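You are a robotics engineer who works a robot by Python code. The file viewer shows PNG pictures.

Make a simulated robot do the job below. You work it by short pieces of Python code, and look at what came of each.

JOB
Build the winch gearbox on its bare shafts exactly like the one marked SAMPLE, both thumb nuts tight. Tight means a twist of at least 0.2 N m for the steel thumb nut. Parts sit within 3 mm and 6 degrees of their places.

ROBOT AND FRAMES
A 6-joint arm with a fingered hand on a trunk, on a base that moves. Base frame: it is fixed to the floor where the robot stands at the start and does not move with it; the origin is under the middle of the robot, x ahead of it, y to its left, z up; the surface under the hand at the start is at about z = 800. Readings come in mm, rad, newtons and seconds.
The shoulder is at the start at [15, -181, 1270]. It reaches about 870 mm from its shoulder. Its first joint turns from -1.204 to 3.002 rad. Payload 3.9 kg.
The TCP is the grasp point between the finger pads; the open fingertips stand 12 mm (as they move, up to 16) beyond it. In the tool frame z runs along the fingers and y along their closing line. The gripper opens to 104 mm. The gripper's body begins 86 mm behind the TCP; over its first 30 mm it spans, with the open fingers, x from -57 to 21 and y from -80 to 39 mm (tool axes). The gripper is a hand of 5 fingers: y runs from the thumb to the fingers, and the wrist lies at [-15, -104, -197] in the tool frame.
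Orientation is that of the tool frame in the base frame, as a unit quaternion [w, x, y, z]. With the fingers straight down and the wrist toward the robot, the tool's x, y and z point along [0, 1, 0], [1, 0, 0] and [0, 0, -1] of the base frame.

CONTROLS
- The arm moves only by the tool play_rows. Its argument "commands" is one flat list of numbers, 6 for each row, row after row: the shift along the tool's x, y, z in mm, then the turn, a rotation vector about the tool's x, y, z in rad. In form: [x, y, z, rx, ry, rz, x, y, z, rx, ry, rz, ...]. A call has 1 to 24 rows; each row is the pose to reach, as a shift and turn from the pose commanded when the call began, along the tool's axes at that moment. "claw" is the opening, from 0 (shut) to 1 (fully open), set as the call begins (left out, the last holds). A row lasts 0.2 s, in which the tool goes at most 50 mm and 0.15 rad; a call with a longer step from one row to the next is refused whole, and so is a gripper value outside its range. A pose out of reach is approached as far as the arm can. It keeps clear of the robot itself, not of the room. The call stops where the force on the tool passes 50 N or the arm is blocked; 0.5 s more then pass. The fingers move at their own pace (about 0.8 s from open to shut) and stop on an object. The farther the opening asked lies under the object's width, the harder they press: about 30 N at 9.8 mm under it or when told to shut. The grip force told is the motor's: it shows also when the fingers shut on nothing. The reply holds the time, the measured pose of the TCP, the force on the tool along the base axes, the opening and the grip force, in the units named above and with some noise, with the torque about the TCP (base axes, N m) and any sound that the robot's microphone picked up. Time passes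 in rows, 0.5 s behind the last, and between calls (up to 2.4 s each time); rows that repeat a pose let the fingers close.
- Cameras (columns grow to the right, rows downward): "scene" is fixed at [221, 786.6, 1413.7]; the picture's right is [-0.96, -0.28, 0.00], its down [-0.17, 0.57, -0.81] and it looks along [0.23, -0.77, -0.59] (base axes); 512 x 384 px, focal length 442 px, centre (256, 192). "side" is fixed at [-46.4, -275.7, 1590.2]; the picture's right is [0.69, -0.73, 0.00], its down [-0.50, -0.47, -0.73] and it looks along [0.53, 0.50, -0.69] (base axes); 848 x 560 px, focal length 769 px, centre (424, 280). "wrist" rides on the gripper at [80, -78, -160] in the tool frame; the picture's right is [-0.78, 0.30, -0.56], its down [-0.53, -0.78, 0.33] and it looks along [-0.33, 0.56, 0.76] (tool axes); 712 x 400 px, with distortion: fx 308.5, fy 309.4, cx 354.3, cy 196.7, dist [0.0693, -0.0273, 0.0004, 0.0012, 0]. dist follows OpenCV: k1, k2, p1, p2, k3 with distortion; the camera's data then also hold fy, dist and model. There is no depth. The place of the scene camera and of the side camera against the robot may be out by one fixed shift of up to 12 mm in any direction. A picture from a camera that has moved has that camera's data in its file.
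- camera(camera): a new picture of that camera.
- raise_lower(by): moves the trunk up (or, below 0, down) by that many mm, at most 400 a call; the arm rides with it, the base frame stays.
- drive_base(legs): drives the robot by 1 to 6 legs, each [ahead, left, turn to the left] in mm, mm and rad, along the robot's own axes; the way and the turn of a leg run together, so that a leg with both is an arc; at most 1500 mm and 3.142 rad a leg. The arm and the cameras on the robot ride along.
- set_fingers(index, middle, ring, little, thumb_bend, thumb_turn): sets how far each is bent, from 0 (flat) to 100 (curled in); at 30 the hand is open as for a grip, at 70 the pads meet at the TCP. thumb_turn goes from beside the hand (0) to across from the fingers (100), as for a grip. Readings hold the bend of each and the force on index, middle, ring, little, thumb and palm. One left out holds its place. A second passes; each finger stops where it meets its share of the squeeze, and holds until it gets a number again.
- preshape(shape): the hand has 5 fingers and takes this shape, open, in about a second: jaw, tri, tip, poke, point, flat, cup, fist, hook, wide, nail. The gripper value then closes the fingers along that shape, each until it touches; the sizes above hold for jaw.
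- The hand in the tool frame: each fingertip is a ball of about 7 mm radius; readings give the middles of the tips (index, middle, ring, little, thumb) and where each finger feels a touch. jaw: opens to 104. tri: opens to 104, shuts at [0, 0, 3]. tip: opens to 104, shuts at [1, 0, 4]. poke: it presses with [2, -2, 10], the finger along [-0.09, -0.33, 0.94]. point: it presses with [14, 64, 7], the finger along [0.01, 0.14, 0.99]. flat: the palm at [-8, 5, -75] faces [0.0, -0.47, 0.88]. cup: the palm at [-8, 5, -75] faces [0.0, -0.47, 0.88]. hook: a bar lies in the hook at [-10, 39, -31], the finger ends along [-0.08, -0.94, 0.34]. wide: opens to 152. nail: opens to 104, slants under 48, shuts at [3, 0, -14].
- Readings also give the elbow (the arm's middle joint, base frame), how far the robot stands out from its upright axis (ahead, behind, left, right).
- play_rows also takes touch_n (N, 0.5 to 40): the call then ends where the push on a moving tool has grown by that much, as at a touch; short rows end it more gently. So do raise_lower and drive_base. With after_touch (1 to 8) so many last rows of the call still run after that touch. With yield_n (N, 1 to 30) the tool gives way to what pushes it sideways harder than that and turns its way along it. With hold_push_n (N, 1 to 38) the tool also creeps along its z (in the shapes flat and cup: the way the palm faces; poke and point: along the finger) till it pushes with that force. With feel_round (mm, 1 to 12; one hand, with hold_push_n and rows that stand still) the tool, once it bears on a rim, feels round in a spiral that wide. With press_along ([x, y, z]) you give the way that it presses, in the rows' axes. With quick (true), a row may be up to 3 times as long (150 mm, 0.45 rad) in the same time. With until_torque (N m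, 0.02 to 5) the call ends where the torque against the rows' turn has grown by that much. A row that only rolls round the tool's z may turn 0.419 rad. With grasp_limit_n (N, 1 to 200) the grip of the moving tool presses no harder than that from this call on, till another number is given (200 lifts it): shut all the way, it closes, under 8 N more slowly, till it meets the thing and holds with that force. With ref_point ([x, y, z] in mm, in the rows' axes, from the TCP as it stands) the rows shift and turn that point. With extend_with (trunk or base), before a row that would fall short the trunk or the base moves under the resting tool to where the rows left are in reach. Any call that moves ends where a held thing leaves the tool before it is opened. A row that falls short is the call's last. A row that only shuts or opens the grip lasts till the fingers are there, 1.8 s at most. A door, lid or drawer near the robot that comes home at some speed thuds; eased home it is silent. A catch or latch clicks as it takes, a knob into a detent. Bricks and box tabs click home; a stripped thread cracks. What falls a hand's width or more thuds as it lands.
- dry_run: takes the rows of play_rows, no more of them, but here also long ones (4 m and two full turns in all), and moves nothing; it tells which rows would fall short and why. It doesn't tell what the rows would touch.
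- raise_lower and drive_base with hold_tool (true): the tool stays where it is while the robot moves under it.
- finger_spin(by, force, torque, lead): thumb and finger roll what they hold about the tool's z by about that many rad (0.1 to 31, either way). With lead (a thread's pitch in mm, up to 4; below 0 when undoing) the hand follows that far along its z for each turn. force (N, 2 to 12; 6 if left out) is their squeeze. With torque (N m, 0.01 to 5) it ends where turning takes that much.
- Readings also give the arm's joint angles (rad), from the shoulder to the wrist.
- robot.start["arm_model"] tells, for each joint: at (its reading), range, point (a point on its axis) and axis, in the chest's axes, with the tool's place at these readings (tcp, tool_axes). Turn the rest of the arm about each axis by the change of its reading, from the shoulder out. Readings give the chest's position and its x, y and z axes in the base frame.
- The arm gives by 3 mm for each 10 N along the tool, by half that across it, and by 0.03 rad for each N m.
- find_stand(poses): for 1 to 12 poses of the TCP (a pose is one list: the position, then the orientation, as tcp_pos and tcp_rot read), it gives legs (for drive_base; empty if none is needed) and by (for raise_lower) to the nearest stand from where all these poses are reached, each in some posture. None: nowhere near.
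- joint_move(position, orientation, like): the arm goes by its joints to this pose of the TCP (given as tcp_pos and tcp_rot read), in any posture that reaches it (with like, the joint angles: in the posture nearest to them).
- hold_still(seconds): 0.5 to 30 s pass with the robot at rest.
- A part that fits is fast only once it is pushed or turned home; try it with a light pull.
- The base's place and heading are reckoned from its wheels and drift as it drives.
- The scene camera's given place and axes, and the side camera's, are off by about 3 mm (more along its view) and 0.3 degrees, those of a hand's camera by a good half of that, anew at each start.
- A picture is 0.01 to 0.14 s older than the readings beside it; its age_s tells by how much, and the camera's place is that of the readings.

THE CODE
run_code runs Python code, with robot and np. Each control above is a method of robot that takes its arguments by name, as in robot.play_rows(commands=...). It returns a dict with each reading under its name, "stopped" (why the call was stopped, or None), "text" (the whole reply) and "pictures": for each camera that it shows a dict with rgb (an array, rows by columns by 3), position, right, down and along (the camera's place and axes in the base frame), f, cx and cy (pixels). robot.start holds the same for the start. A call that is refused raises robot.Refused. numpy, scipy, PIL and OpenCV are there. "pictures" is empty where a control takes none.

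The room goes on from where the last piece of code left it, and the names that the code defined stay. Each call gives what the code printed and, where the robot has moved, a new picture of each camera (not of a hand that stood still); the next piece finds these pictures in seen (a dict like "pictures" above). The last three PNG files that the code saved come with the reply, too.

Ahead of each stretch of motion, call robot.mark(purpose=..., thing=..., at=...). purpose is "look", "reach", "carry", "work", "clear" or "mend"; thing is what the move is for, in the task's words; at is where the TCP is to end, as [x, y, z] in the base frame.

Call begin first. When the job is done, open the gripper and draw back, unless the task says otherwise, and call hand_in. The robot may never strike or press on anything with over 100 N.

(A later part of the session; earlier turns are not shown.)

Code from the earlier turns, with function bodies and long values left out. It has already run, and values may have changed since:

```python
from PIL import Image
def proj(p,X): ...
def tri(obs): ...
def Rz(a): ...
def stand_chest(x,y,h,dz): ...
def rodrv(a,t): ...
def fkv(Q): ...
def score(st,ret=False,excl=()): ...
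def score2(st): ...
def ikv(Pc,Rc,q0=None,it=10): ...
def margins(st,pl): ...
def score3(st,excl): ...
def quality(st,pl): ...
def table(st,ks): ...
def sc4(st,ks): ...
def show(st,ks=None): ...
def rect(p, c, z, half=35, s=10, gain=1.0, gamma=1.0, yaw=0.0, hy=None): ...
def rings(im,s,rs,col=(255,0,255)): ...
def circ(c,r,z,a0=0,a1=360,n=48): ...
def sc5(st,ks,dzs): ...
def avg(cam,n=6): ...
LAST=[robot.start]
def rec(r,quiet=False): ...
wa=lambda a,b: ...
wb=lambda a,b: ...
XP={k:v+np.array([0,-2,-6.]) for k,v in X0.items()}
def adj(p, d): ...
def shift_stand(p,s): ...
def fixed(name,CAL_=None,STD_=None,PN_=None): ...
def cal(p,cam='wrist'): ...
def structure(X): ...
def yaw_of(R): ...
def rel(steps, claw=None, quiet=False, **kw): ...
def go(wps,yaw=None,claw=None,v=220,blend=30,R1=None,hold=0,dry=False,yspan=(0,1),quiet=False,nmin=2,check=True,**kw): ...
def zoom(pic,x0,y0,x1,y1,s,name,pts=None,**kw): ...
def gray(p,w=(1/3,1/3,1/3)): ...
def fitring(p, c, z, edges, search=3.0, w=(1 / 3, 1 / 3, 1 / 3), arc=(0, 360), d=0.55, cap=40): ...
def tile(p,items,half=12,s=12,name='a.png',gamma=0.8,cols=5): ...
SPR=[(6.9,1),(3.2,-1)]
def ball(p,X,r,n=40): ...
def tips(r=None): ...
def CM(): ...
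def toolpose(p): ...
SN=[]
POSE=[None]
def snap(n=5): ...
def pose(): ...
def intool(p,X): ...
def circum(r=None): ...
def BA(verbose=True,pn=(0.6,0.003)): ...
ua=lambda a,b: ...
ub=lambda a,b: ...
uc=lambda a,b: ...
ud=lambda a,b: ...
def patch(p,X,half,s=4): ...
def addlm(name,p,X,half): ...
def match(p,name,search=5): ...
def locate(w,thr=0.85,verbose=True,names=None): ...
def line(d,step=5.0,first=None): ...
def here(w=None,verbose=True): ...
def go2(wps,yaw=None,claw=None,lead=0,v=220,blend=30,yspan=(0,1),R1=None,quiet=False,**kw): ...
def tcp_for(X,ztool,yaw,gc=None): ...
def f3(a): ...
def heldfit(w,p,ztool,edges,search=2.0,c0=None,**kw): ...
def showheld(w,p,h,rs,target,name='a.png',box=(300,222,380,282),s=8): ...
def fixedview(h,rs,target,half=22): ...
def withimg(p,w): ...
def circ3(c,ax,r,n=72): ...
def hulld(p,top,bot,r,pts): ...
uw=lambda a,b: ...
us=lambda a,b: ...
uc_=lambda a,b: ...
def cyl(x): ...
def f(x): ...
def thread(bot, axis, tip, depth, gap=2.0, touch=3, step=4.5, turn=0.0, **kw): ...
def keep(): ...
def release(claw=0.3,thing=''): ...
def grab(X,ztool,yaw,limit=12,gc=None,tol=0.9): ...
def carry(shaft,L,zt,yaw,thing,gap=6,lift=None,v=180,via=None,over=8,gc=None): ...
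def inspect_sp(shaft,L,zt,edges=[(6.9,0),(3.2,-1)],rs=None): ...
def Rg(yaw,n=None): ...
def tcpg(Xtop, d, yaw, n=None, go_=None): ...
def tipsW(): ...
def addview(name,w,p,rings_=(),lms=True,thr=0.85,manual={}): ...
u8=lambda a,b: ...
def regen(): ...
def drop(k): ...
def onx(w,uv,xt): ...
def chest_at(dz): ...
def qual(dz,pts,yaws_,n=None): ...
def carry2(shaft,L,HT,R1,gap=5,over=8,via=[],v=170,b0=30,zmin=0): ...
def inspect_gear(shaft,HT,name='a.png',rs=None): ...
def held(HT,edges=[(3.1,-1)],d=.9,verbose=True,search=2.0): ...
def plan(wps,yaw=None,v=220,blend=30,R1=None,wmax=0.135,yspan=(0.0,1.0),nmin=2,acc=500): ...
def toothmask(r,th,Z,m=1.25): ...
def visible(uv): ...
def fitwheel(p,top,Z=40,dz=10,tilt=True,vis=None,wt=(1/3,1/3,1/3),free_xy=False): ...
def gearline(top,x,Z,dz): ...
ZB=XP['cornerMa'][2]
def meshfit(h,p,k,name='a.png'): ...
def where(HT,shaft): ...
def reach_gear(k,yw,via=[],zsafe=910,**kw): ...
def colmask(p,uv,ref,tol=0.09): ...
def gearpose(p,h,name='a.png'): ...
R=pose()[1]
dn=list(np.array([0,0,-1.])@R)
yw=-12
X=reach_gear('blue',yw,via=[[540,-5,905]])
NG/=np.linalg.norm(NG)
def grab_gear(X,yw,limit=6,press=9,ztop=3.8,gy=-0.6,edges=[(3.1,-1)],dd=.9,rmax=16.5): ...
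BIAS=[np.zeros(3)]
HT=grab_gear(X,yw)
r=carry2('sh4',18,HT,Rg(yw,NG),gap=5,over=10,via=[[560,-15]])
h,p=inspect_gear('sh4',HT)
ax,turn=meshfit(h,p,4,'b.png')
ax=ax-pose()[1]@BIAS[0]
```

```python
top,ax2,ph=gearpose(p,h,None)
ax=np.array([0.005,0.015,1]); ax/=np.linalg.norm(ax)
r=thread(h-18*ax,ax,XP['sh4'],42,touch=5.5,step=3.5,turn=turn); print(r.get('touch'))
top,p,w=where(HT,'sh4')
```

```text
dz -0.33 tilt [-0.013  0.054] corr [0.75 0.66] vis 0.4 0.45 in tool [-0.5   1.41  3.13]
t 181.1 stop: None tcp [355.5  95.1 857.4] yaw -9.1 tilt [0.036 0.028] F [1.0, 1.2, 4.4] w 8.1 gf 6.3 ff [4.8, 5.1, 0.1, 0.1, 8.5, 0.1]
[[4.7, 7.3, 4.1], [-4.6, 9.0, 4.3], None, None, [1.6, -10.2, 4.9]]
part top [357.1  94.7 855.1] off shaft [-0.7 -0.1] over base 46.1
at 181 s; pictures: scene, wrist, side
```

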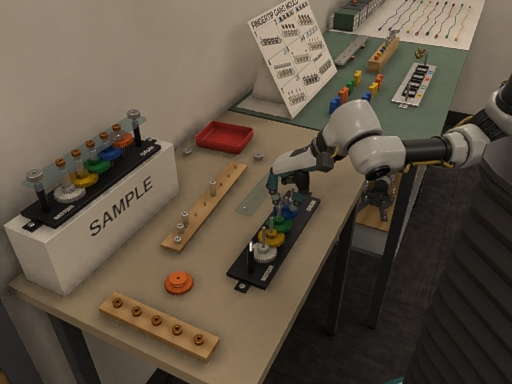

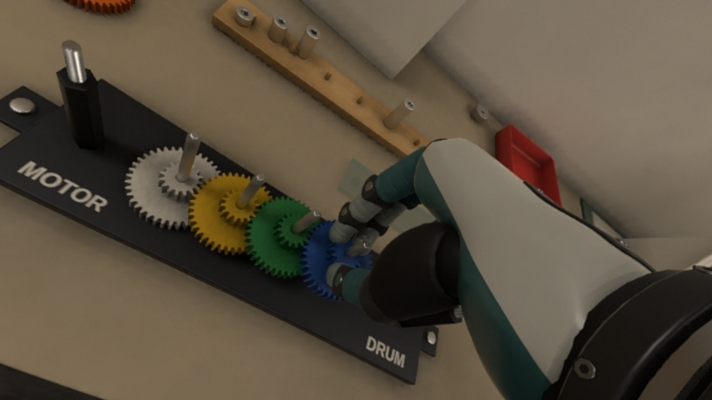

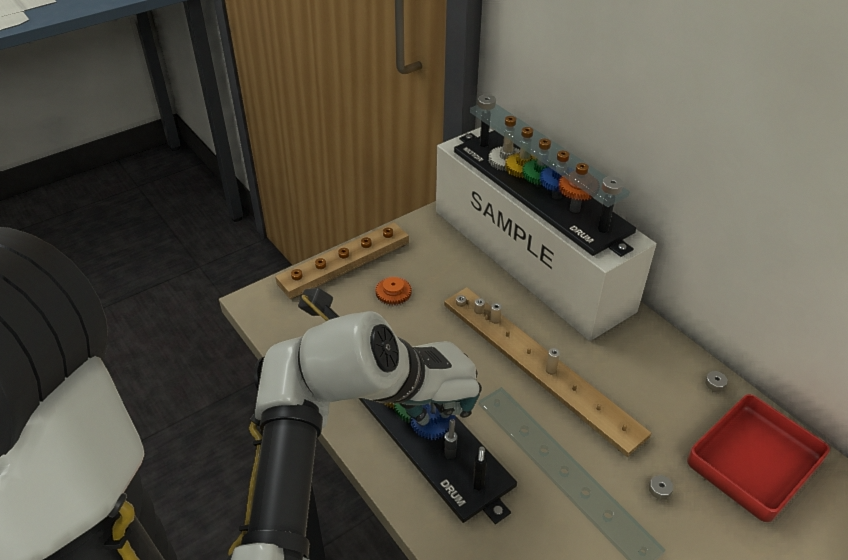

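```python
release(claw=0.32,thing='blue gear')
POSE[0]=(POSE[0][0],POSE[0][1]-[0,0,1],POSE[0][2])
yw=-15; X=reach_gear('orange',yw,via=[[440,200,908]])
w=SN[-1]; p=here(w,verbose=False)
zoom(w,280,215,390,320,6,'c.png',gamma=.7,lines=[proj(p,circ(X,15,X[2]))])
HT=grab_gear(X,yw,ztop=4.2,rmax=21.5); drop('orange')
robot.mark(purpose='carry',thing='orange gear',at=f3([XP['sh5'][0],XP['sh5'][1],866]))
r=carry2('sh5',18,HT,Rg(yw,NG),gap=5,over=10,via=[[440,170]]); print(r.get('touch'))
rsO=[(3.1,0),(15,0),(26.25,10),(26.25,18)]
h,p=inspect_gear('sh5',HT,rs=rsO); ax,turn=meshfit(h,p,5,'b.png'); ax=ax-pose()[1]@BIAS[0]; print('net tilt',ax)
```

```text
t 186.7 stop: None tcp [505.2 306.9 833. ] yaw -14.7 tilt [0.016 0.015] F [0.4, 0.4, -0.2] w 34.4 gf 0.1 ff [0.0, 0.2, 0.0, 0.0, 0.0, 0.1]
locate 3 rms 0.21 [] [ 0.2  0.   0.   0.   0.7 -0.1]
[0. 0. 0.] 34 [-1.3 -0.4 16.7]
before closing [ 0.08 -0.57  3.09] [-0.1, -0.6, -0.1] 1.729820537175442
corrected [ 0.78451516  0.02776911 -1.79241201]
t 189.6 stop: None tcp [503.1 307.8 821. ] yaw -15.0 tilt [0.03  0.013] F [0.4, -0.2, -0.6] w 25.0 gf 4.5 ff [2.0, 2.0, 0.0, 0.0, 4.0, 0.0]
[[7.0, 12.9, 3.4], [-6.2, 12.8, 4.0], None, None, [-0.4, -14.4, 3.0]] (array([0.04134471, 0.19165173]), np.float64(19.891738211313342))
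seated [-0.25  0.16  2.08] [-0.5 -1.5 -1.5] (array([0.04134471, 0.19165173]), np.float64(19.891738211313342)) [2.5, 3.5, 0.0, 0.0, 9.0, 0.0]
flat reads as [0.013 0.013] 0.79
t 195.0 stop: None tcp [354.2  58.6 901.9] yaw -14.4 tilt [0.022 0.002] F [0.6, -0.5, -0.4] w 23.9 gf 6.1 ff [2.3, 2.7, 0.0, 0.0, 5.0, 0.0]
[[6.7, 13.2, 3.5], [-8.8, 12.9, 3.6], None, None, [-1.3, -13.9, 3.3]]
locate 11 rms 0.24 [] [-0.2  0.4  0.3 -0.5 -1.6  0. ]
held [ 0.32 -0.04  2.07] 31 (array([0.19233319, 0.23000442]), np.float64(19.93021830174304)) to go [-3.39  0.67 -7.28]
held wheel tilt [0.062 0.048] phase 3.23 corr 0.69 vis 0.42
pinion phase 19.99 [ 0.25 -0.29] corr 0.82 vis 0.83
turn deg -3.41
net tilt [0.04912905 0.03502962 1.00053396]
at 195 s; pictures: scene, wrist, side, c.png, a.png, b.png
```

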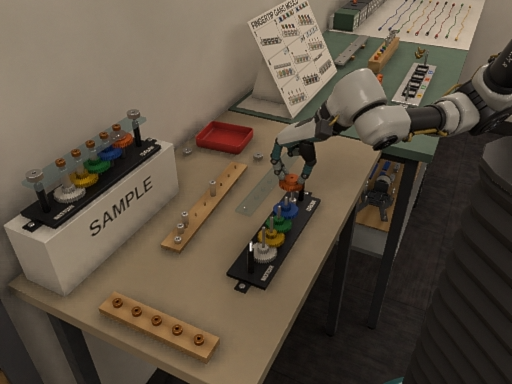

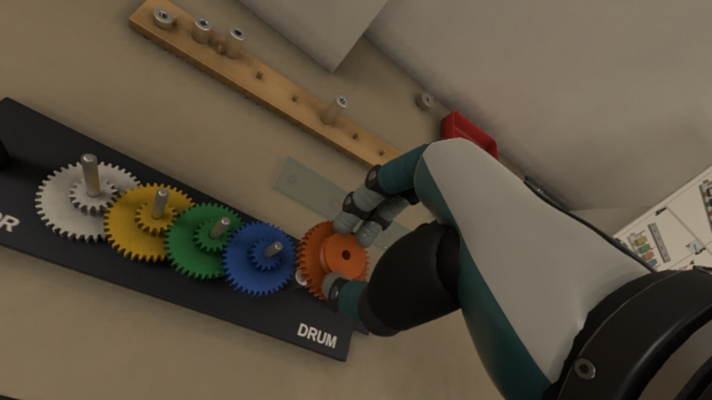

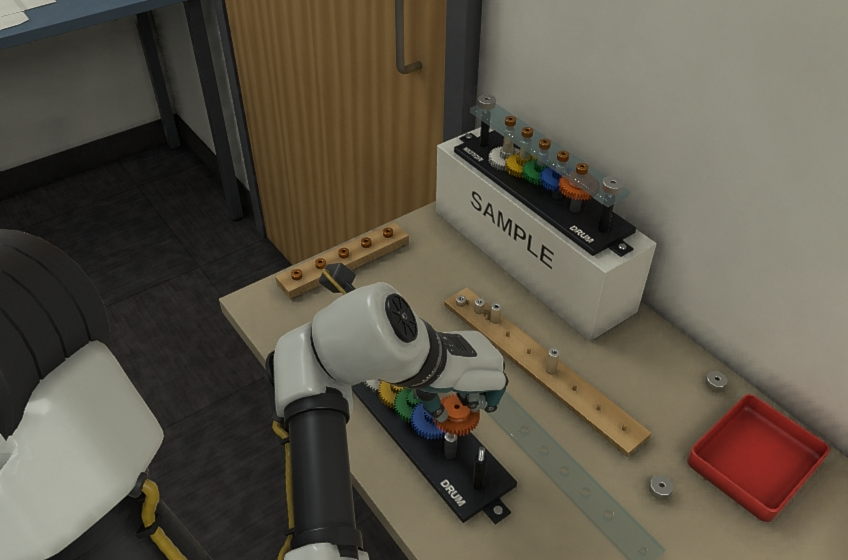

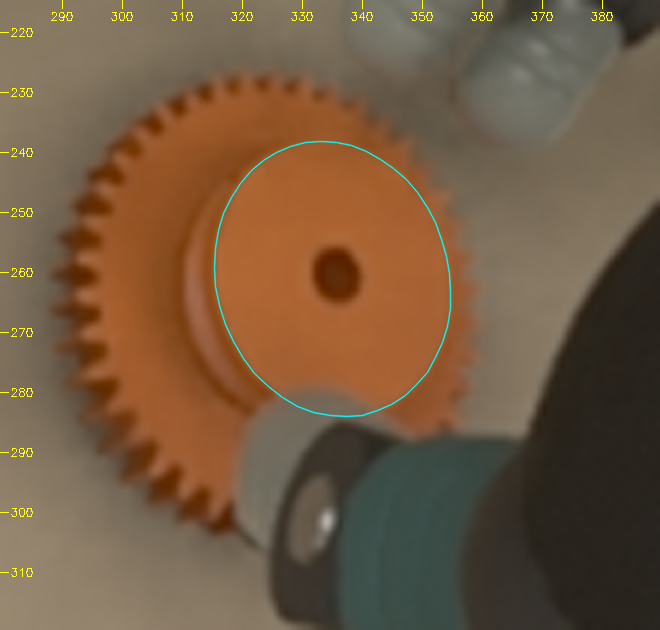

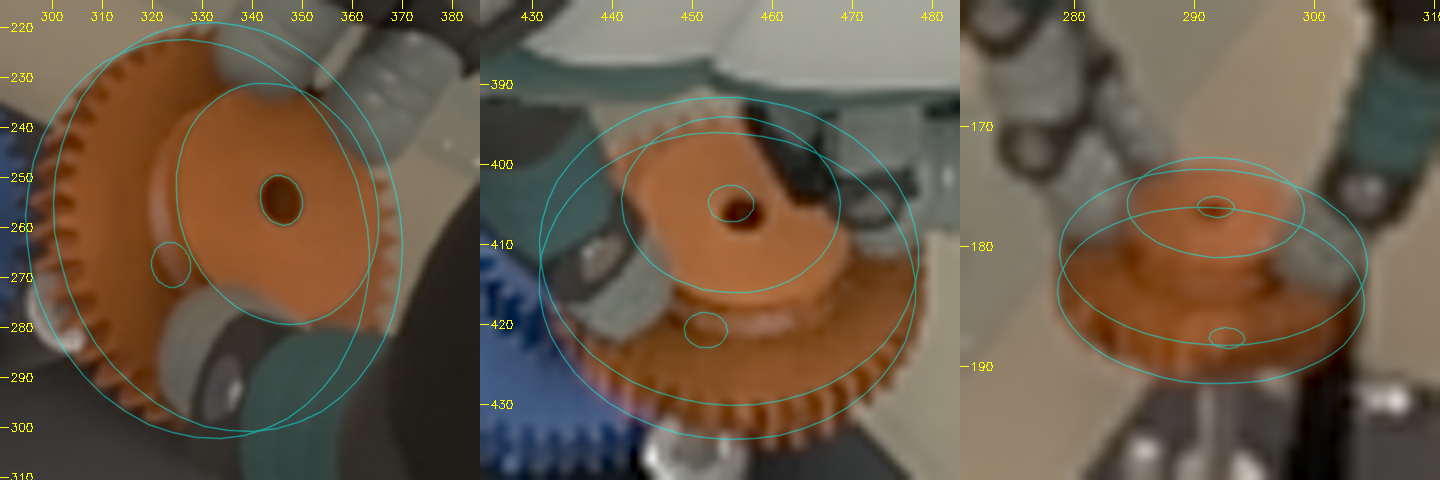

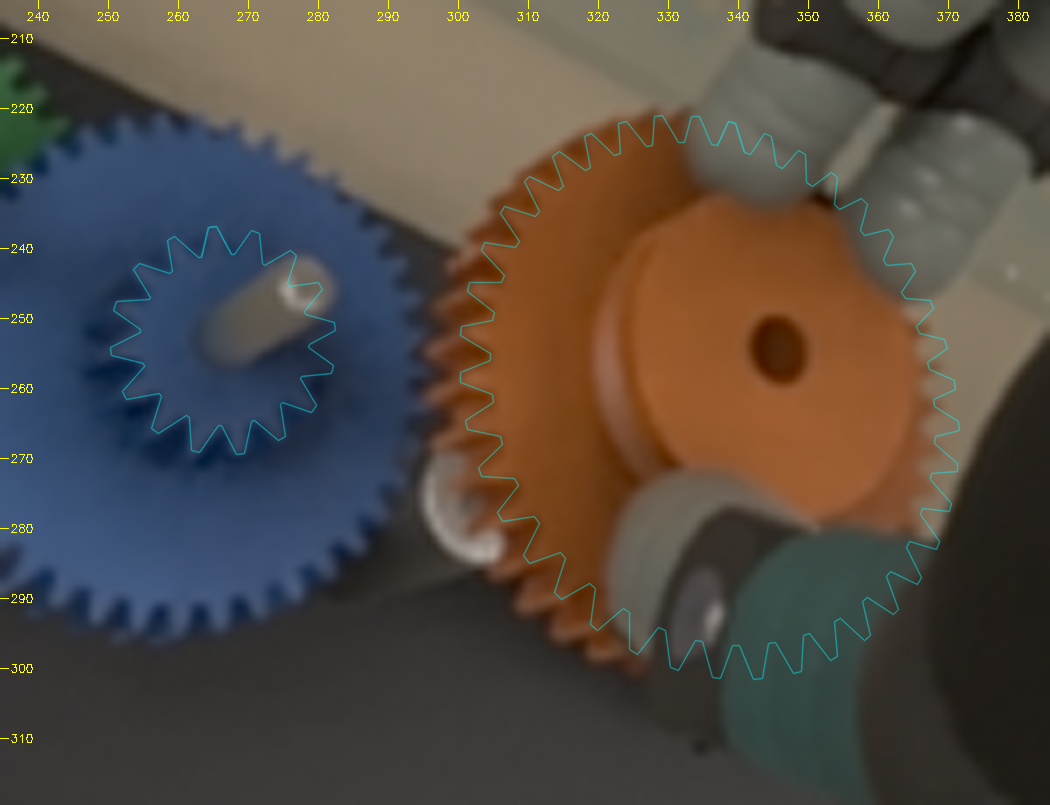

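```python
def tri_hole(p,h,edges=[(3.1,-1)],d=1.2):
    pS=withimg(fixed('S'),avg('side',8)); Xs,sc_=fitring(pS,h,h[2],edges,search=3,d=d)
    X,e=tri([(p,proj(p,h)[0]),(pS,proj(pS,Xs)[0])]); print('tri',np.round(X-h,2),e,round(sc_)); return X
top=tri_hole(p,h); HT=intool(p,top); print(HT); t2,ax2,ph=gearpose(p,top,None)
ax=np.array([0.005,0.015,1]); ax/=np.linalg.norm(ax)
e=XP['sh5']+[0,0,2.5]-(top-18*ax); print(e)
r=rel([e*[.7,.7,.4],e],quiet=True)
h,p,w=held(HT); e=XP['sh5']-(h-18*ax); print('to go',e)
if np.linalg.norm(e[:2])<1.8:
    r=thread(h-18*ax,ax,XP['sh5'],33,touch=5.5,step=3.5,turn=turn); print(r.get('touch'))
    top,p,w=where(HT,'sh5')
```

```text
tri [ 0.97 -1.43 -2.3 ] [array([ 0.1, -0.2]), array([-0.1,  0.1])] 35
[-0.83483553  1.20201195  4.3913003 ]
dz -0.10 tilt [0.021 0.024] corr [0.65 0.62] vis 0.41 0.35 in tool [-0.88  1.25  4.49]
[-4.26169525  2.36545746 -2.49124008]
in tool [-0.81  1.09  4.39] 31
to go [-0.67771627 -0.11911569 -3.32330707]
t 198.7 stop: None tcp [350.2  60.6 866.6] yaw -17.6 tilt [0.032 0.014] F [0.3, -1.1, 4.4] w 22.1 gf 5.9 ff [2.3, 3.0, 0.0, 0.0, 4.2, 0.0]
[[7.5, 11.9, 3.2], [-7.4, 14.5, 3.4], None, None, [-0.8, -13.9, 2.9]]
part top [351.3  61.5 863.5] off shaft [-0.   1.1] over base 54.4
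at 199 s; pictures: scene, wrist, side
```

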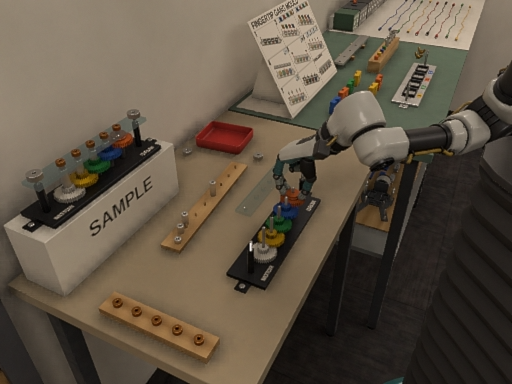

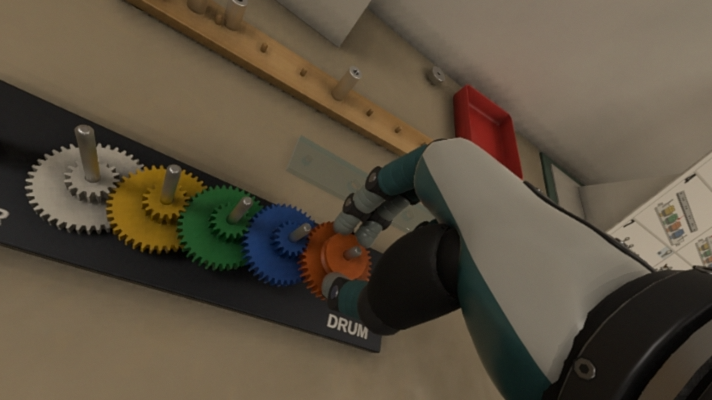

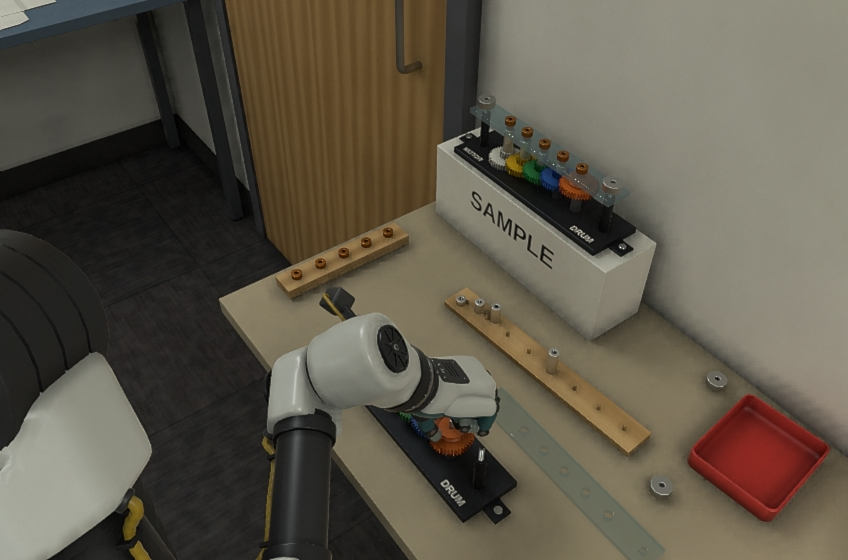

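```python
def reach_sp(k,d,yw,thing,via=[],zsafe=908,claw=None,hover=22):
    p0=pose()[0]; t=tcpg(XP[k],d,yw)
    robot.mark(purpose='reach',thing=thing,at=f3(t))
    go2([[p0[0],p0[1],zsafe]]+via+[[t[0],t[1],zsafe-8],t+[0,0,hover+d-6]],R1=Rg(yw),blend=[16]+[40]*len(via)+[25],v=200,yspan=(0.22,0.85),claw=claw)
    w=snap(); p=here(w); X,sc_=fitring(p,XP[k],XP[k][2],SPR); print(np.round(X-XP[k],1),round(sc_),np.round(intool(p,X),1)); return X
def grab_sp(X,d,yw,limit=9,claw=None):
    t=tcpg(X,d,yw); p0=pose()[0]
    go([[t[0],t[1],t[2]+0.6*(p0[2]-t[2])],t],R1=Rg(yw),v=80,blend=8,quiet=True,claw=claw)
    w=snap(); p=here(w,verbose=False); X2,_=fitring(p,X,X[2],[(6.9,0),(3.2,-1)]); e=tcpg(X2,d,yw)-pose()[0]; print('before closing, off',np.round(e,2)); e[2]=0
    if np.linalg.norm(e)>1.3: rel([e*0.85]*2,quiet=True)
    rec(robot.play_rows(commands=[0.]*6,claw=0.0,grasp_limit_n=limit)); print(circum())
    w=snap(); p=here(w,verbose=False); X2,_=fitring(p,X,X[2],[(6.9,0),(3.2,-1)]); HT=intool(p,X2); print('in tool',np.round(HT,2)); return HT
SPE=[(6.9,0),(3.2,-1)]
def inspect_sp2(shaft,L,HT,usetri=True):
    s=XP[shaft]; h,p,w=held(HT,SPE,d=.55)
    if usetri:
        pS=withimg(fixed('S'),avg('side',8)); Xs,sc_=fitring(pS,h,h[2],[(3.1,-1)],search=2.5,d=1.2); X,e=tri([(p,proj(p,h)[0]),(pS,proj(pS,Xs)[0])]); print('tri says',np.round(X-h,2),e,round(sc_))
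    print('to go',np.round(s+[0,0,L]-h,2),circum()); rs=[(7,0),(7,L)]
    Image.fromarray(np.hstack([showheld(w,p,h,rs,s,None)]+fixedview(h,rs,s))).save('a.png'); return h,p
release(claw=0.33,thing='orange gear'); POSE[0]=(POSE[0][0],POSE[0][1]-[0,0,1],POSE[0][2])
yw=-12; X=reach_sp('sp6',13,yw,'36 mm spacer')
HT=grab_sp(X,13,yw,claw=0.27); drop('sp6')
robot.mark(purpose='carry',thing='36 mm spacer',at=f3([XP['sh1'][0],XP['sh1'][1],853]))
r=carry2('sh1',36,HT,Rg(yw),gap=5,over=8)
h,p=inspect_sp2('sh1',36,HT)
```

```text
t 203.9 stop: None tcp [534.8  47.2 864.2] yaw -12.1 tilt [0.061 0.023] F [-0.2, -0.3, 0.9] w 33.8 gf 0.0 ff [0.1, 0.1, 0.0, 0.1, 0.0, 0.0]
locate 3 rms 0.16 [] [ 0.4 -0.3  0.   1.3  1.5 -1.7]
[-0.1 -0.   0. ] 41 [ 1.4 -1.8 18.4]
before closing, off [ 0.72 -0.84  0.8 ]
t 207.0 stop: None tcp [533.7  50.  836.1] yaw -12.0 tilt [0.063 0.028] F [-0.7, 0.3, -0.3] w 6.9 gf 9.0 ff [4.2, 3.9, 0.0, 0.0, 7.0, 0.1]
(array([0.35730659, 0.9213467 ]), np.float64(11.440245299226126))
in tool [ -0.11   1.96 -10.46]
DRY: would fall short: row 11, 12, 13 (row 11: the arm would meet the robot's body; short by 5.0 mm and 0.0 rad; the last pose is in reach with the trunk moved by -100.0 mm; with extend_with the robot looks for a place from which the rows are in reach)
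fingertips at the last pose, as now bent (base frame): [[386.0, 206.0, 903.0], [383.0, 189.0, 902.0], [359.0, 174.0, 964.0], [356.0, 165.0, 970.0], [365.0, 201.0, 903.0]]
Traceback (most recent call last):
  File "code79", line 25, in <module>
    r=carry2('sh1',36,HT,Rg(yw),gap=5,over=8)
  File "code59", line 4, in carry2
    return go2([[a0[0],a0[1],zz]]+[[q[0],q[1],zz] for q in via]+[[t[0],t[1],zz],t],R1=R1,v=v,blend=[b0]+[40]*len(via)+[6],yspan=(0.12,0.9))
  File "code31", line 12, in go2
    if not d['text'].startswith('every row is in reach'): print('DRY:',d['text']); raise RuntimeError('dry run')
                                                                                   ^^^^^^^^^^^^^^^^^^^^^^^^^^^^^
RuntimeError: dry run
at 207 s; pictures: scene, wrist, side
```

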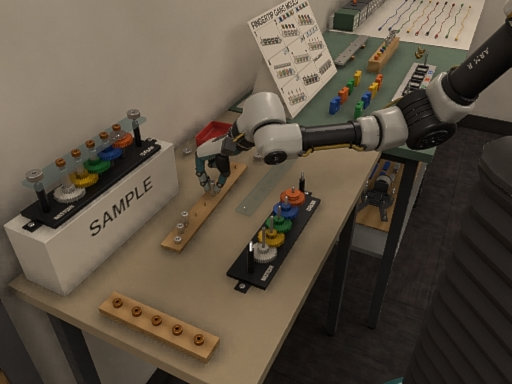

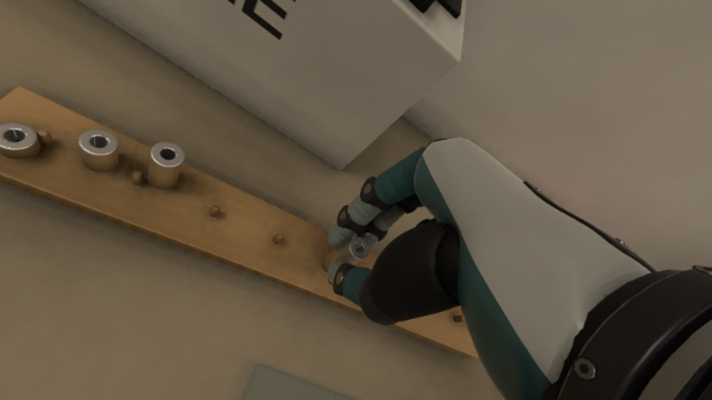

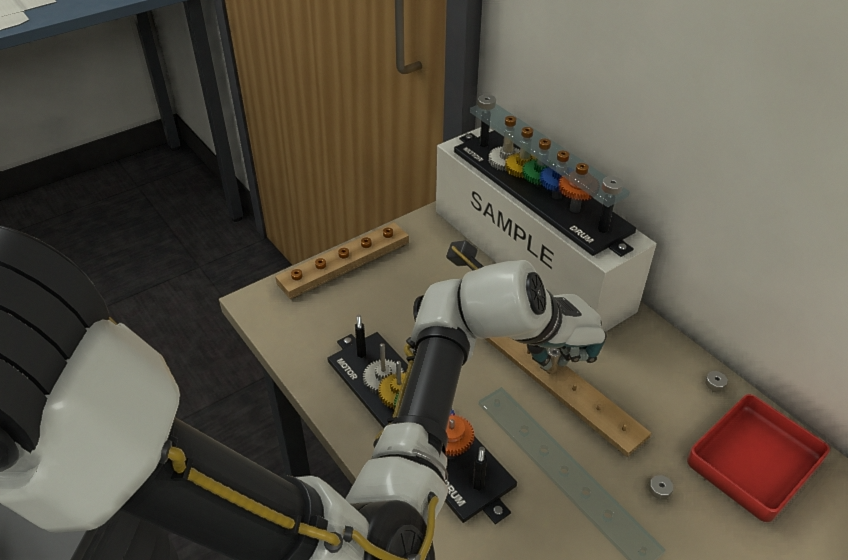

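```python
r=carry2('sh1',36,HT,Rg(13),gap=5,over=8)
h,p=inspect_sp2('sh1',36,HT)
```

```text
t 210.0 stop: None tcp [375.4 198.4 906.1] yaw 12.8 tilt [0.054 0.052] F [1.0, 0.1, -0.5] w 5.4 gf 8.6 ff [4.6, 3.8, 0.1, 0.0, 7.0, 0.0]
in tool [  0.03   1.79 -10.46] 43
tri says [-0.22  0.09  0.24] [array([-0. ,  0.1]), array([ 0., -0.])] 38
to go [ 0.72 -0.37 -5.11] (array([0.81285714, 0.81285714]), np.float64(11.168439680544422))
at 210 s; pictures: scene, wrist, side, a.png
```

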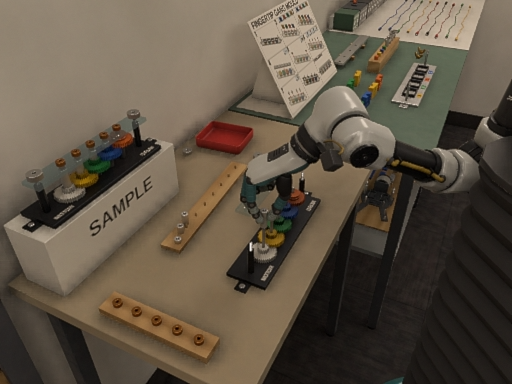

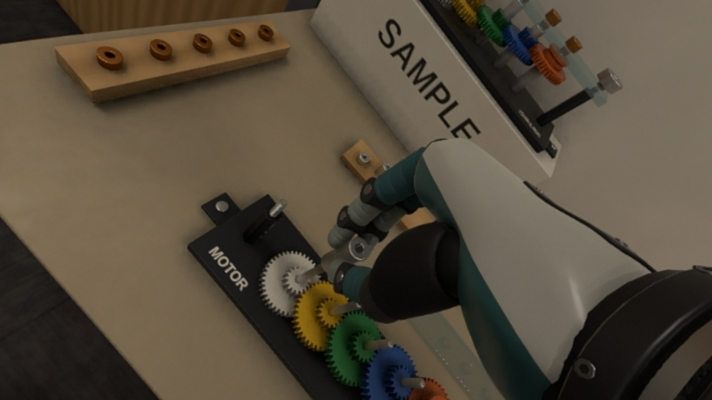

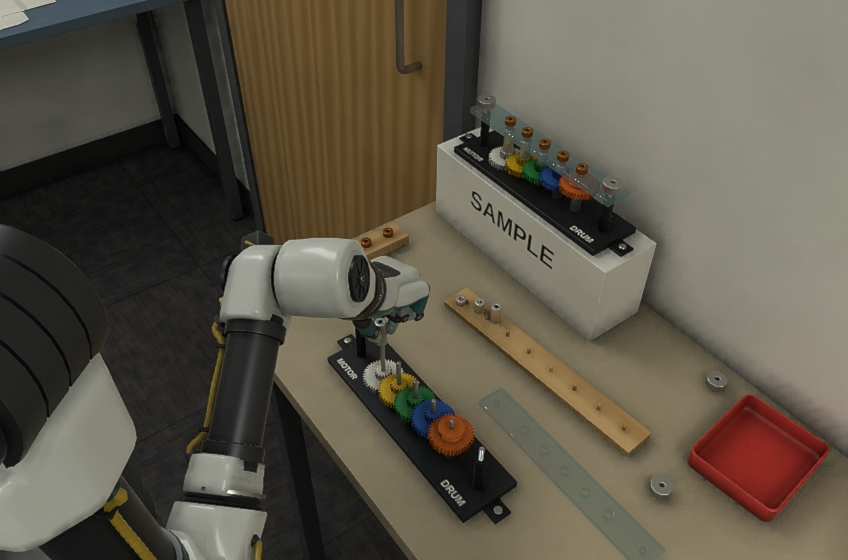

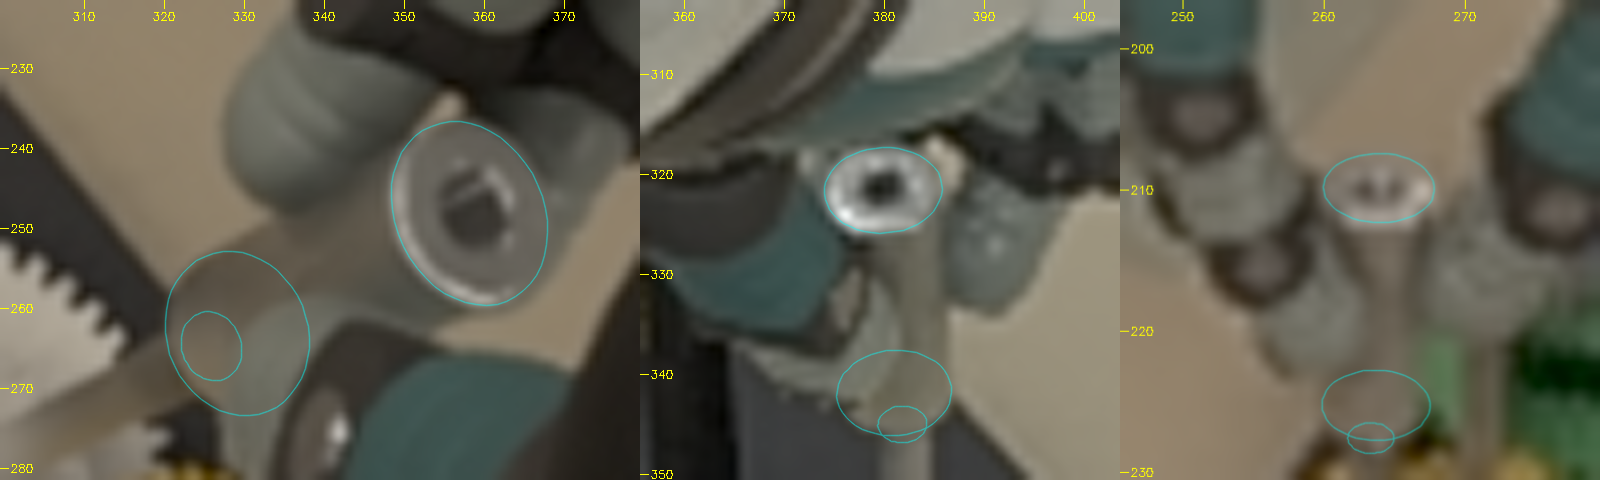

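```python
r=thread(h-[0,0,36],[0,0,1],XP['sh1'],49.5,touch=5,step=4.5)
top,p,w=where(HT,'sh1')
if top[2]-ZB<66:
    release(claw=0.27,thing='36 mm spacer')
    yw=-5; X=reach_sp('sp3',9,yw,'27 mm spacer')
    HT=grab_sp(X,9,yw); drop('sp3')
    robot.mark(purpose='carry',thing='27 mm spacer',at=f3([XP['sh2'][0],XP['sh2'][1],857]))
    r=carry2('sh2',27,HT,Rg(5),gap=5,over=8)
    h,p=inspect_sp2('sh2',27,HT)
```

```text
t 213.2 stop: None tcp [376.2 196.4 854. ] yaw 12.9 tilt [0.051 0.054] F [-0.8, 2.1, 0.1] w 5.9 gf 9.2 ff [6.0, 4.1, 0.0, 0.0, 7.3, 0.0]
part top [376.5 197.5 863.9] off shaft [-0.5 -0.8] over base 54.9
t 217.1 stop: None tcp [555.3 160.5 853.5] yaw -5.1 tilt [0.062 0.033] F [-0.3, -0.8, 0.5] w 30.8 gf 0.0 ff [0.0, 0.0, 0.0, 0.0, 0.0, 0.0]
locate 2 rms 0.07 [] [-0.1 -0.4 -0.3  1.4 -0.8 -1. ]
[ 0.2 -0.4  0. ] 43 [-2.4 -1.7 15.8]
before closing, off [ 0.02 -0.16 -1.09]
t 220.4 stop: None tcp [554.2 159.  832.8] yaw -5.1 tilt [0.061 0.031] F [0.3, 0.1, 0.5] w 5.3 gf 9.1 ff [4.2, 4.1, 0.0, 0.0, 7.2, 0.0]
(array([-1.25247068,  0.21456277]), np.float64(11.76136539326653))
few landmarks ['sp1']
in tool [-1.41  1.54 -4.78]
t 223.7 stop: None tcp [368.6 164.1 904.8] yaw 5.0 tilt [0.05  0.043] F [0.4, 0.9, -0.2] w 6.0 gf 9.1 ff [6.8, 5.5, 0.1, 0.1, 7.7, 0.1]
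in tool [-1.97  1.64 -4.79] 44
tri says [-0.17  0.26  0.71] [array([ 0.2, -0.3]), array([-0.1,  0.2])] 36
to go [ 0.52  1.88 -7.11] (array([-1.15280454,  0.26564792]), np.float64(11.796595492206508))
at 224 s; pictures: scene, wrist, side, a.png
```

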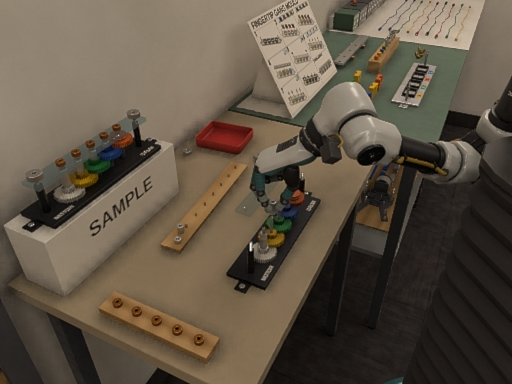

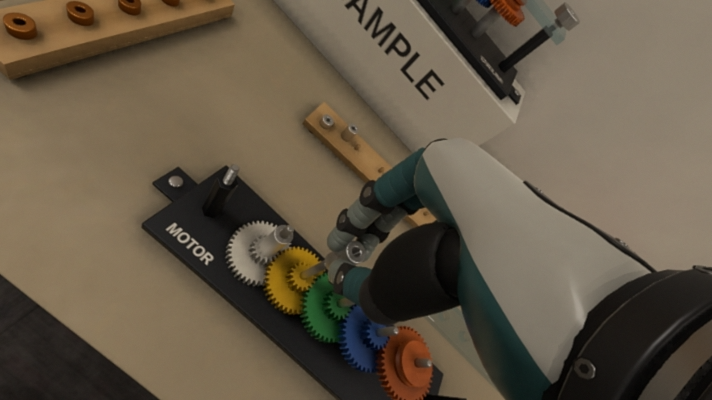

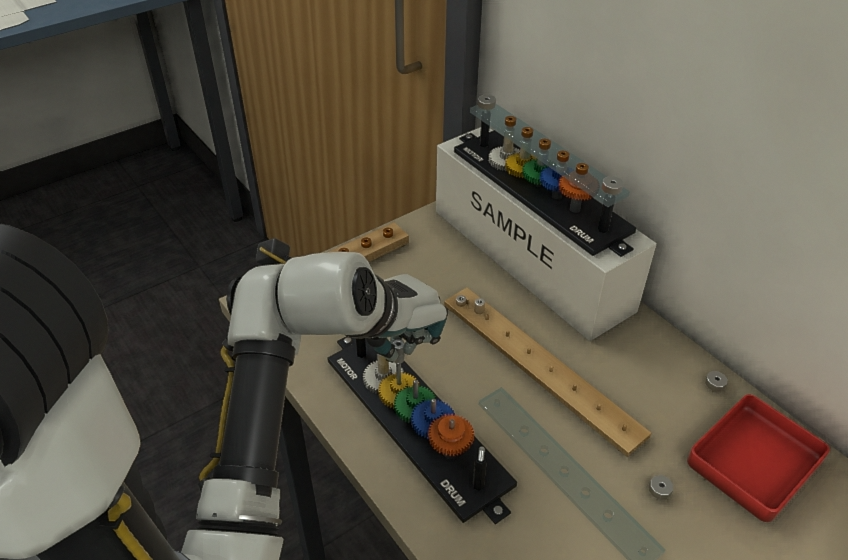

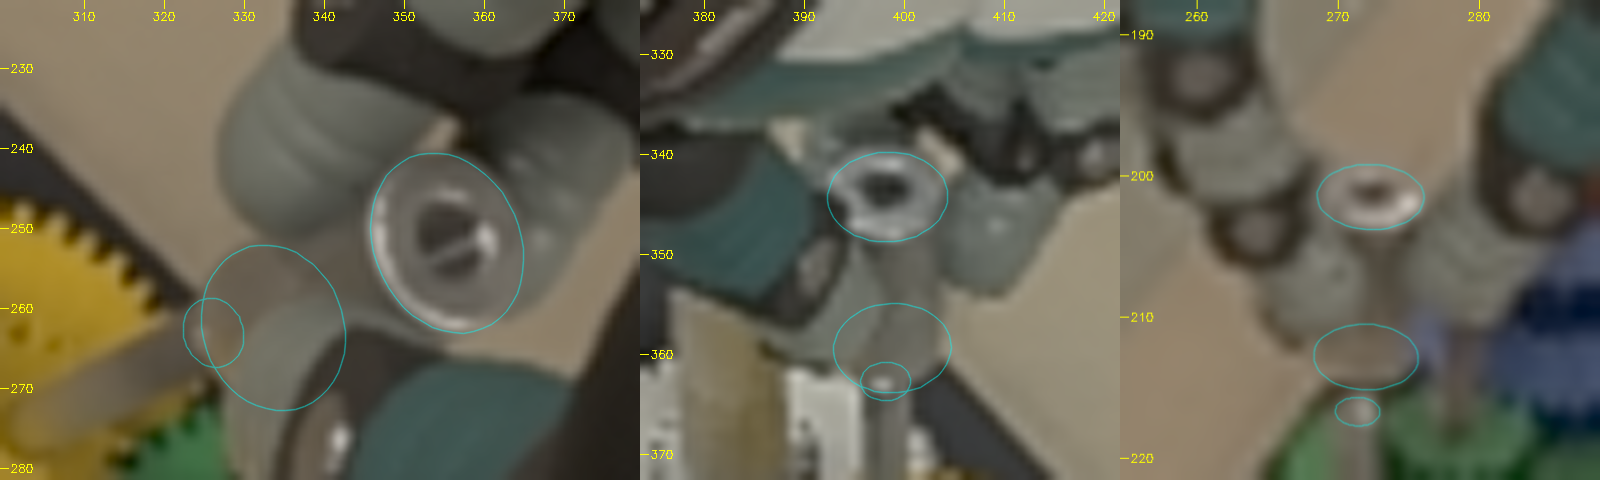

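```python
r=thread(h+[0.2,0.5,-26.5],[0,0,1],XP['sh2'],40.5,touch=5,step=4.5)
top,p,w=where(HT,'sh2')
if top[2]-ZB<66:
    release(claw=0.27,thing='27 mm spacer')
    yw=-5; X=reach_sp('sp2',6,yw,'18 mm spacer')
    HT=grab_sp(X,6.5,yw); drop('sp2')
    robot.mark(purpose='carry',thing='18 mm spacer',at=f3([XP['sh3'][0],XP['sh3'][1],860]))
    r=carry2('sh3',18,HT,Rg(yw),gap=5,over=10)
    h,p=inspect_sp2('sh3',18,HT)
```

```text
t 227.2 stop: stopped in row 12: the force on the tool changed by as much as was asked; the commanded pose now lies on the row's line, as far along as the tool got tcp [369.5 165.9 857.5] yaw 4.9 tilt [0.052 0.042] F [-0.5, -3.1, 2.1] w 4.0 gf 9.2 ff [5.4, 7.9, 0.0, 0.0, 8.7, 0.0]
part top [370.4 164.6 863.4] off shaft [-0.2  0.8] over base 54.4
t 232.2 stop: None tcp [552.  186.3 848. ] yaw -4.9 tilt [0.064 0.04 ] F [0.6, 0.4, -0.1] w 28.5 gf 0.0 ff [0.0, 0.0, 0.1, 0.0, 0.0, 0.0]
locate 2 rms 0.06 [] [-0.  -0.2 -0.   0.9 -0.2 -0.5]
[ 0.4 -0.2  0. ] 38 [-1.1 -1.  19. ]
few landmarks ['sp1']
before closing, off [0.01 0.54 0.98]
t 234.5 stop: None tcp [552.4 185.2 826.9] yaw -4.9 tilt [0.065 0.03 ] F [0.1, 0.2, 0.2] w 6.7 gf 5.7 ff [2.8, 1.1, 0.0, 0.0, 3.1, 0.1]
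(array([1.96552347, 1.30379061]), np.float64(12.060241873490797))
few landmarks ['sp1']
in tool [ 2.71  1.23 -3.9 ]
t 237.5 stop: None tcp [363.  124.8 894.2] yaw -4.9 tilt [0.06  0.038] F [0.7, -1.0, -1.4] w 3.3 gf 6.3 ff [6.5, 1.7, 0.0, 0.0, 5.8, 0.0]
in tool [ 3.38  2.02 -3.83] 34
tri says [ 0.46 -0.32 -0.56] [array([ 0.1, -0.2]), array([-0.1,  0.1])] 35
to go [-0.92  0.79 -4.72] (array([3.12001339, 1.43915663]), np.float64(11.272250020472477))
at 237 s; pictures: scene, wrist, side, a.png
```

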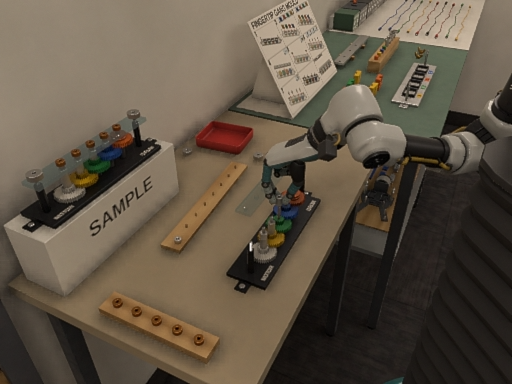

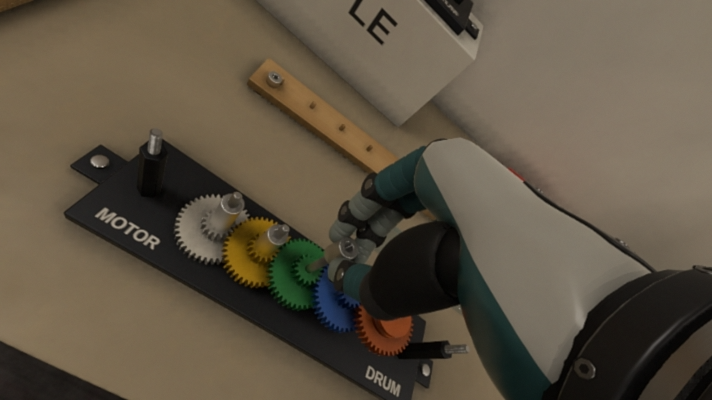

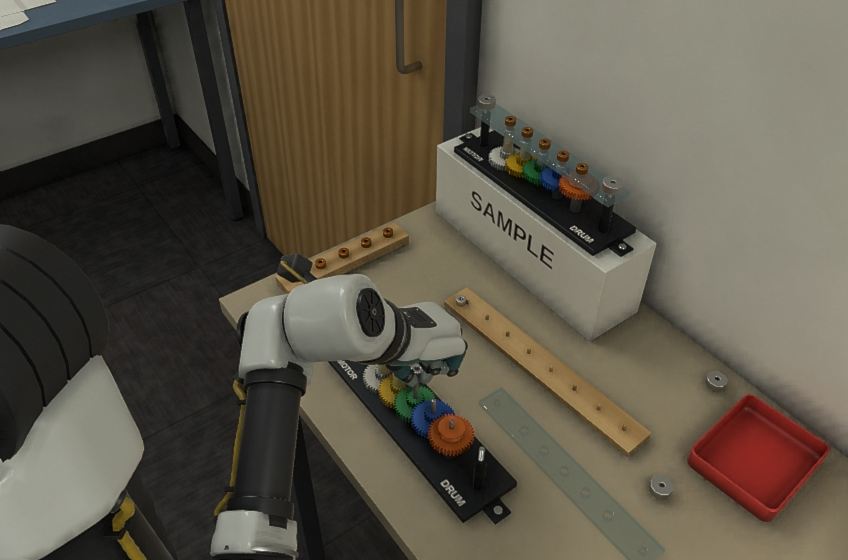

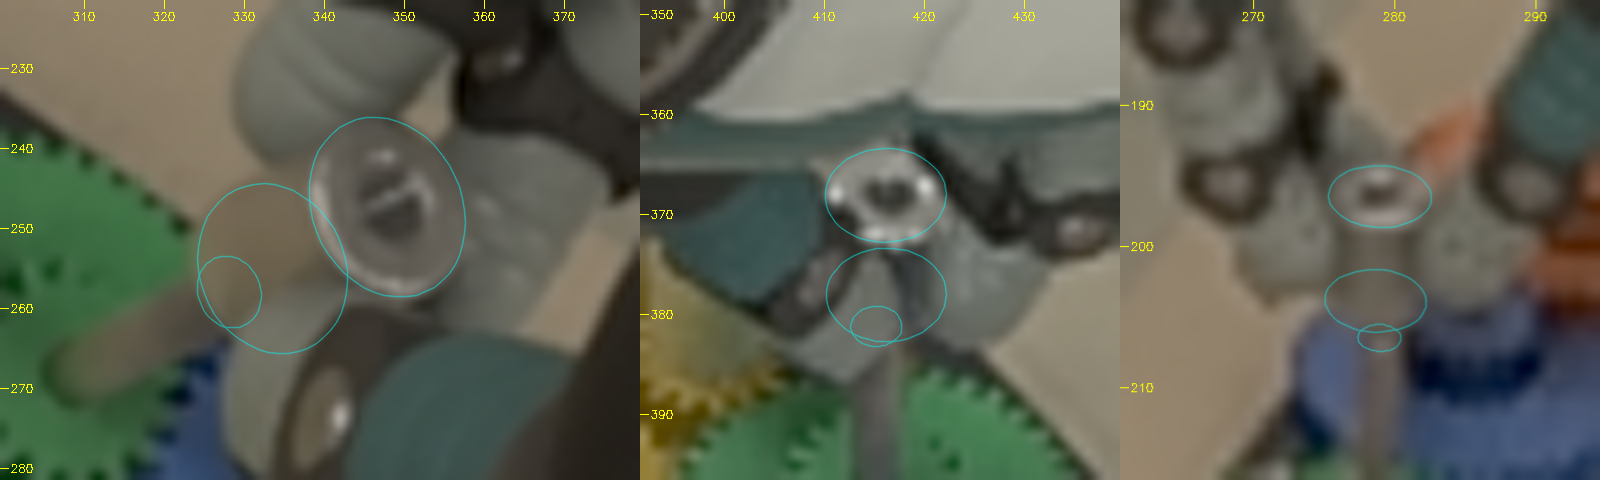

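```python
r=thread(h+[0.3,-0.2,-18.4],[0,0,1],XP['sh3'],31,touch=5,step=4.5)
top,p,w=where(HT,'sh3')
if top[2]-ZB<64:
    release(claw=0.27,thing='18 mm spacer')
    r=rec(robot.raise_lower(by=38)); print(r['trunk travel left (down, up)'])
    w=snap(); p=here(w)
    NN=np.array([0,-0.01,1.]); GN=np.array([2.6,-0.8,-14.8]); yw=42
    t=tcpg(XP['sp1'],0,yw,NN,GN); p0=pose()[0]
    robot.mark(purpose='reach',thing='9 mm spacer',at=f3(t))
    r=go2([[p0[0]+15,p0[1]+5,905],[t[0],t[1],860]],R1=Rg(yw,NN),blend=20,v=200,yspan=(0.1,1))
    r=rec(robot.preshape(shape='nail'),True)
    r=go([t+[0,0,16]],R1=Rg(yw,NN),v=60,claw=0.2,nmin=5)
    w=snap(); p=here(w); X,sc_=fitring(p,XP['sp1'],XP['sp1'][2],SPR); print(X-XP['sp1'],sc_,intool(p,X),r['fingertips'])
    zoom(w,290,200,410,320,6,'a.png',gamma=.7,lines=[proj(p,circ(X,7,X[2]))])
```

```text
t 240.6 stop: None tcp [359.8 126.1 859.4] yaw -4.9 tilt [0.058 0.034] F [-0.9, -2.6, 0.9] w 3.4 gf 8.9 ff [5.8, 2.7, 0.0, 0.1, 6.6, 0.0]
part top [363.1 129.6 864.2] off shaft [-1.1  0.3] over base 55.2
t 243.3 stop: None tcp [361.9 127.1 895.9] yaw -4.9 tilt [0.061 0.034] F [-0.4, -0.8, 0.4] w 29.2 gf 0.0 ff [0.0, 0.0, 0.1, 0.1, 0.0, 0.1]
[-440.0, 17.0]
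locate 10 rms 0.33 [('postM/8', np.float64(0.9))] [ 0.7  0.2  1.3  1.3 -0.8 -0.4]
t 246.4 stop: None tcp [546.7 213.2 859.8] yaw 41.8 tilt [0.007 0.006] F [0.4, 0.3, -0.5] w 29.2 gf 0.1 ff [0.0, 0.1, 0.1, 0.1, 0.0, 0.1]
t 248.9 stop: None tcp [551.1 215.4 821.3] yaw 41.8 tilt [0.007 0.006] F [0.2, -0.2, 0.2] w 29.0 gf 3.8 ff [0.0, 0.0, 0.0, 0.0, 0.0, 0.0]
locate 4 rms 0.38 [('sp1', np.float64(0.8))] [-0.  -0.9 -0.1 -2.8 -0.5 -2.3]
[ 0.2  -0.35  0.  ] 33.41051959991455 [ 2.43062476 -3.12606242  2.42212408] [[3.6, 19.7, -14.0], [-8.2, -3.7, -47.5], [-25.2, -7.3, -56.0], [-36.6, -7.6, -61.6], [1.3, -24.0, -15.0]]
at 249 s; pictures: scene, wrist, side, a.png
```

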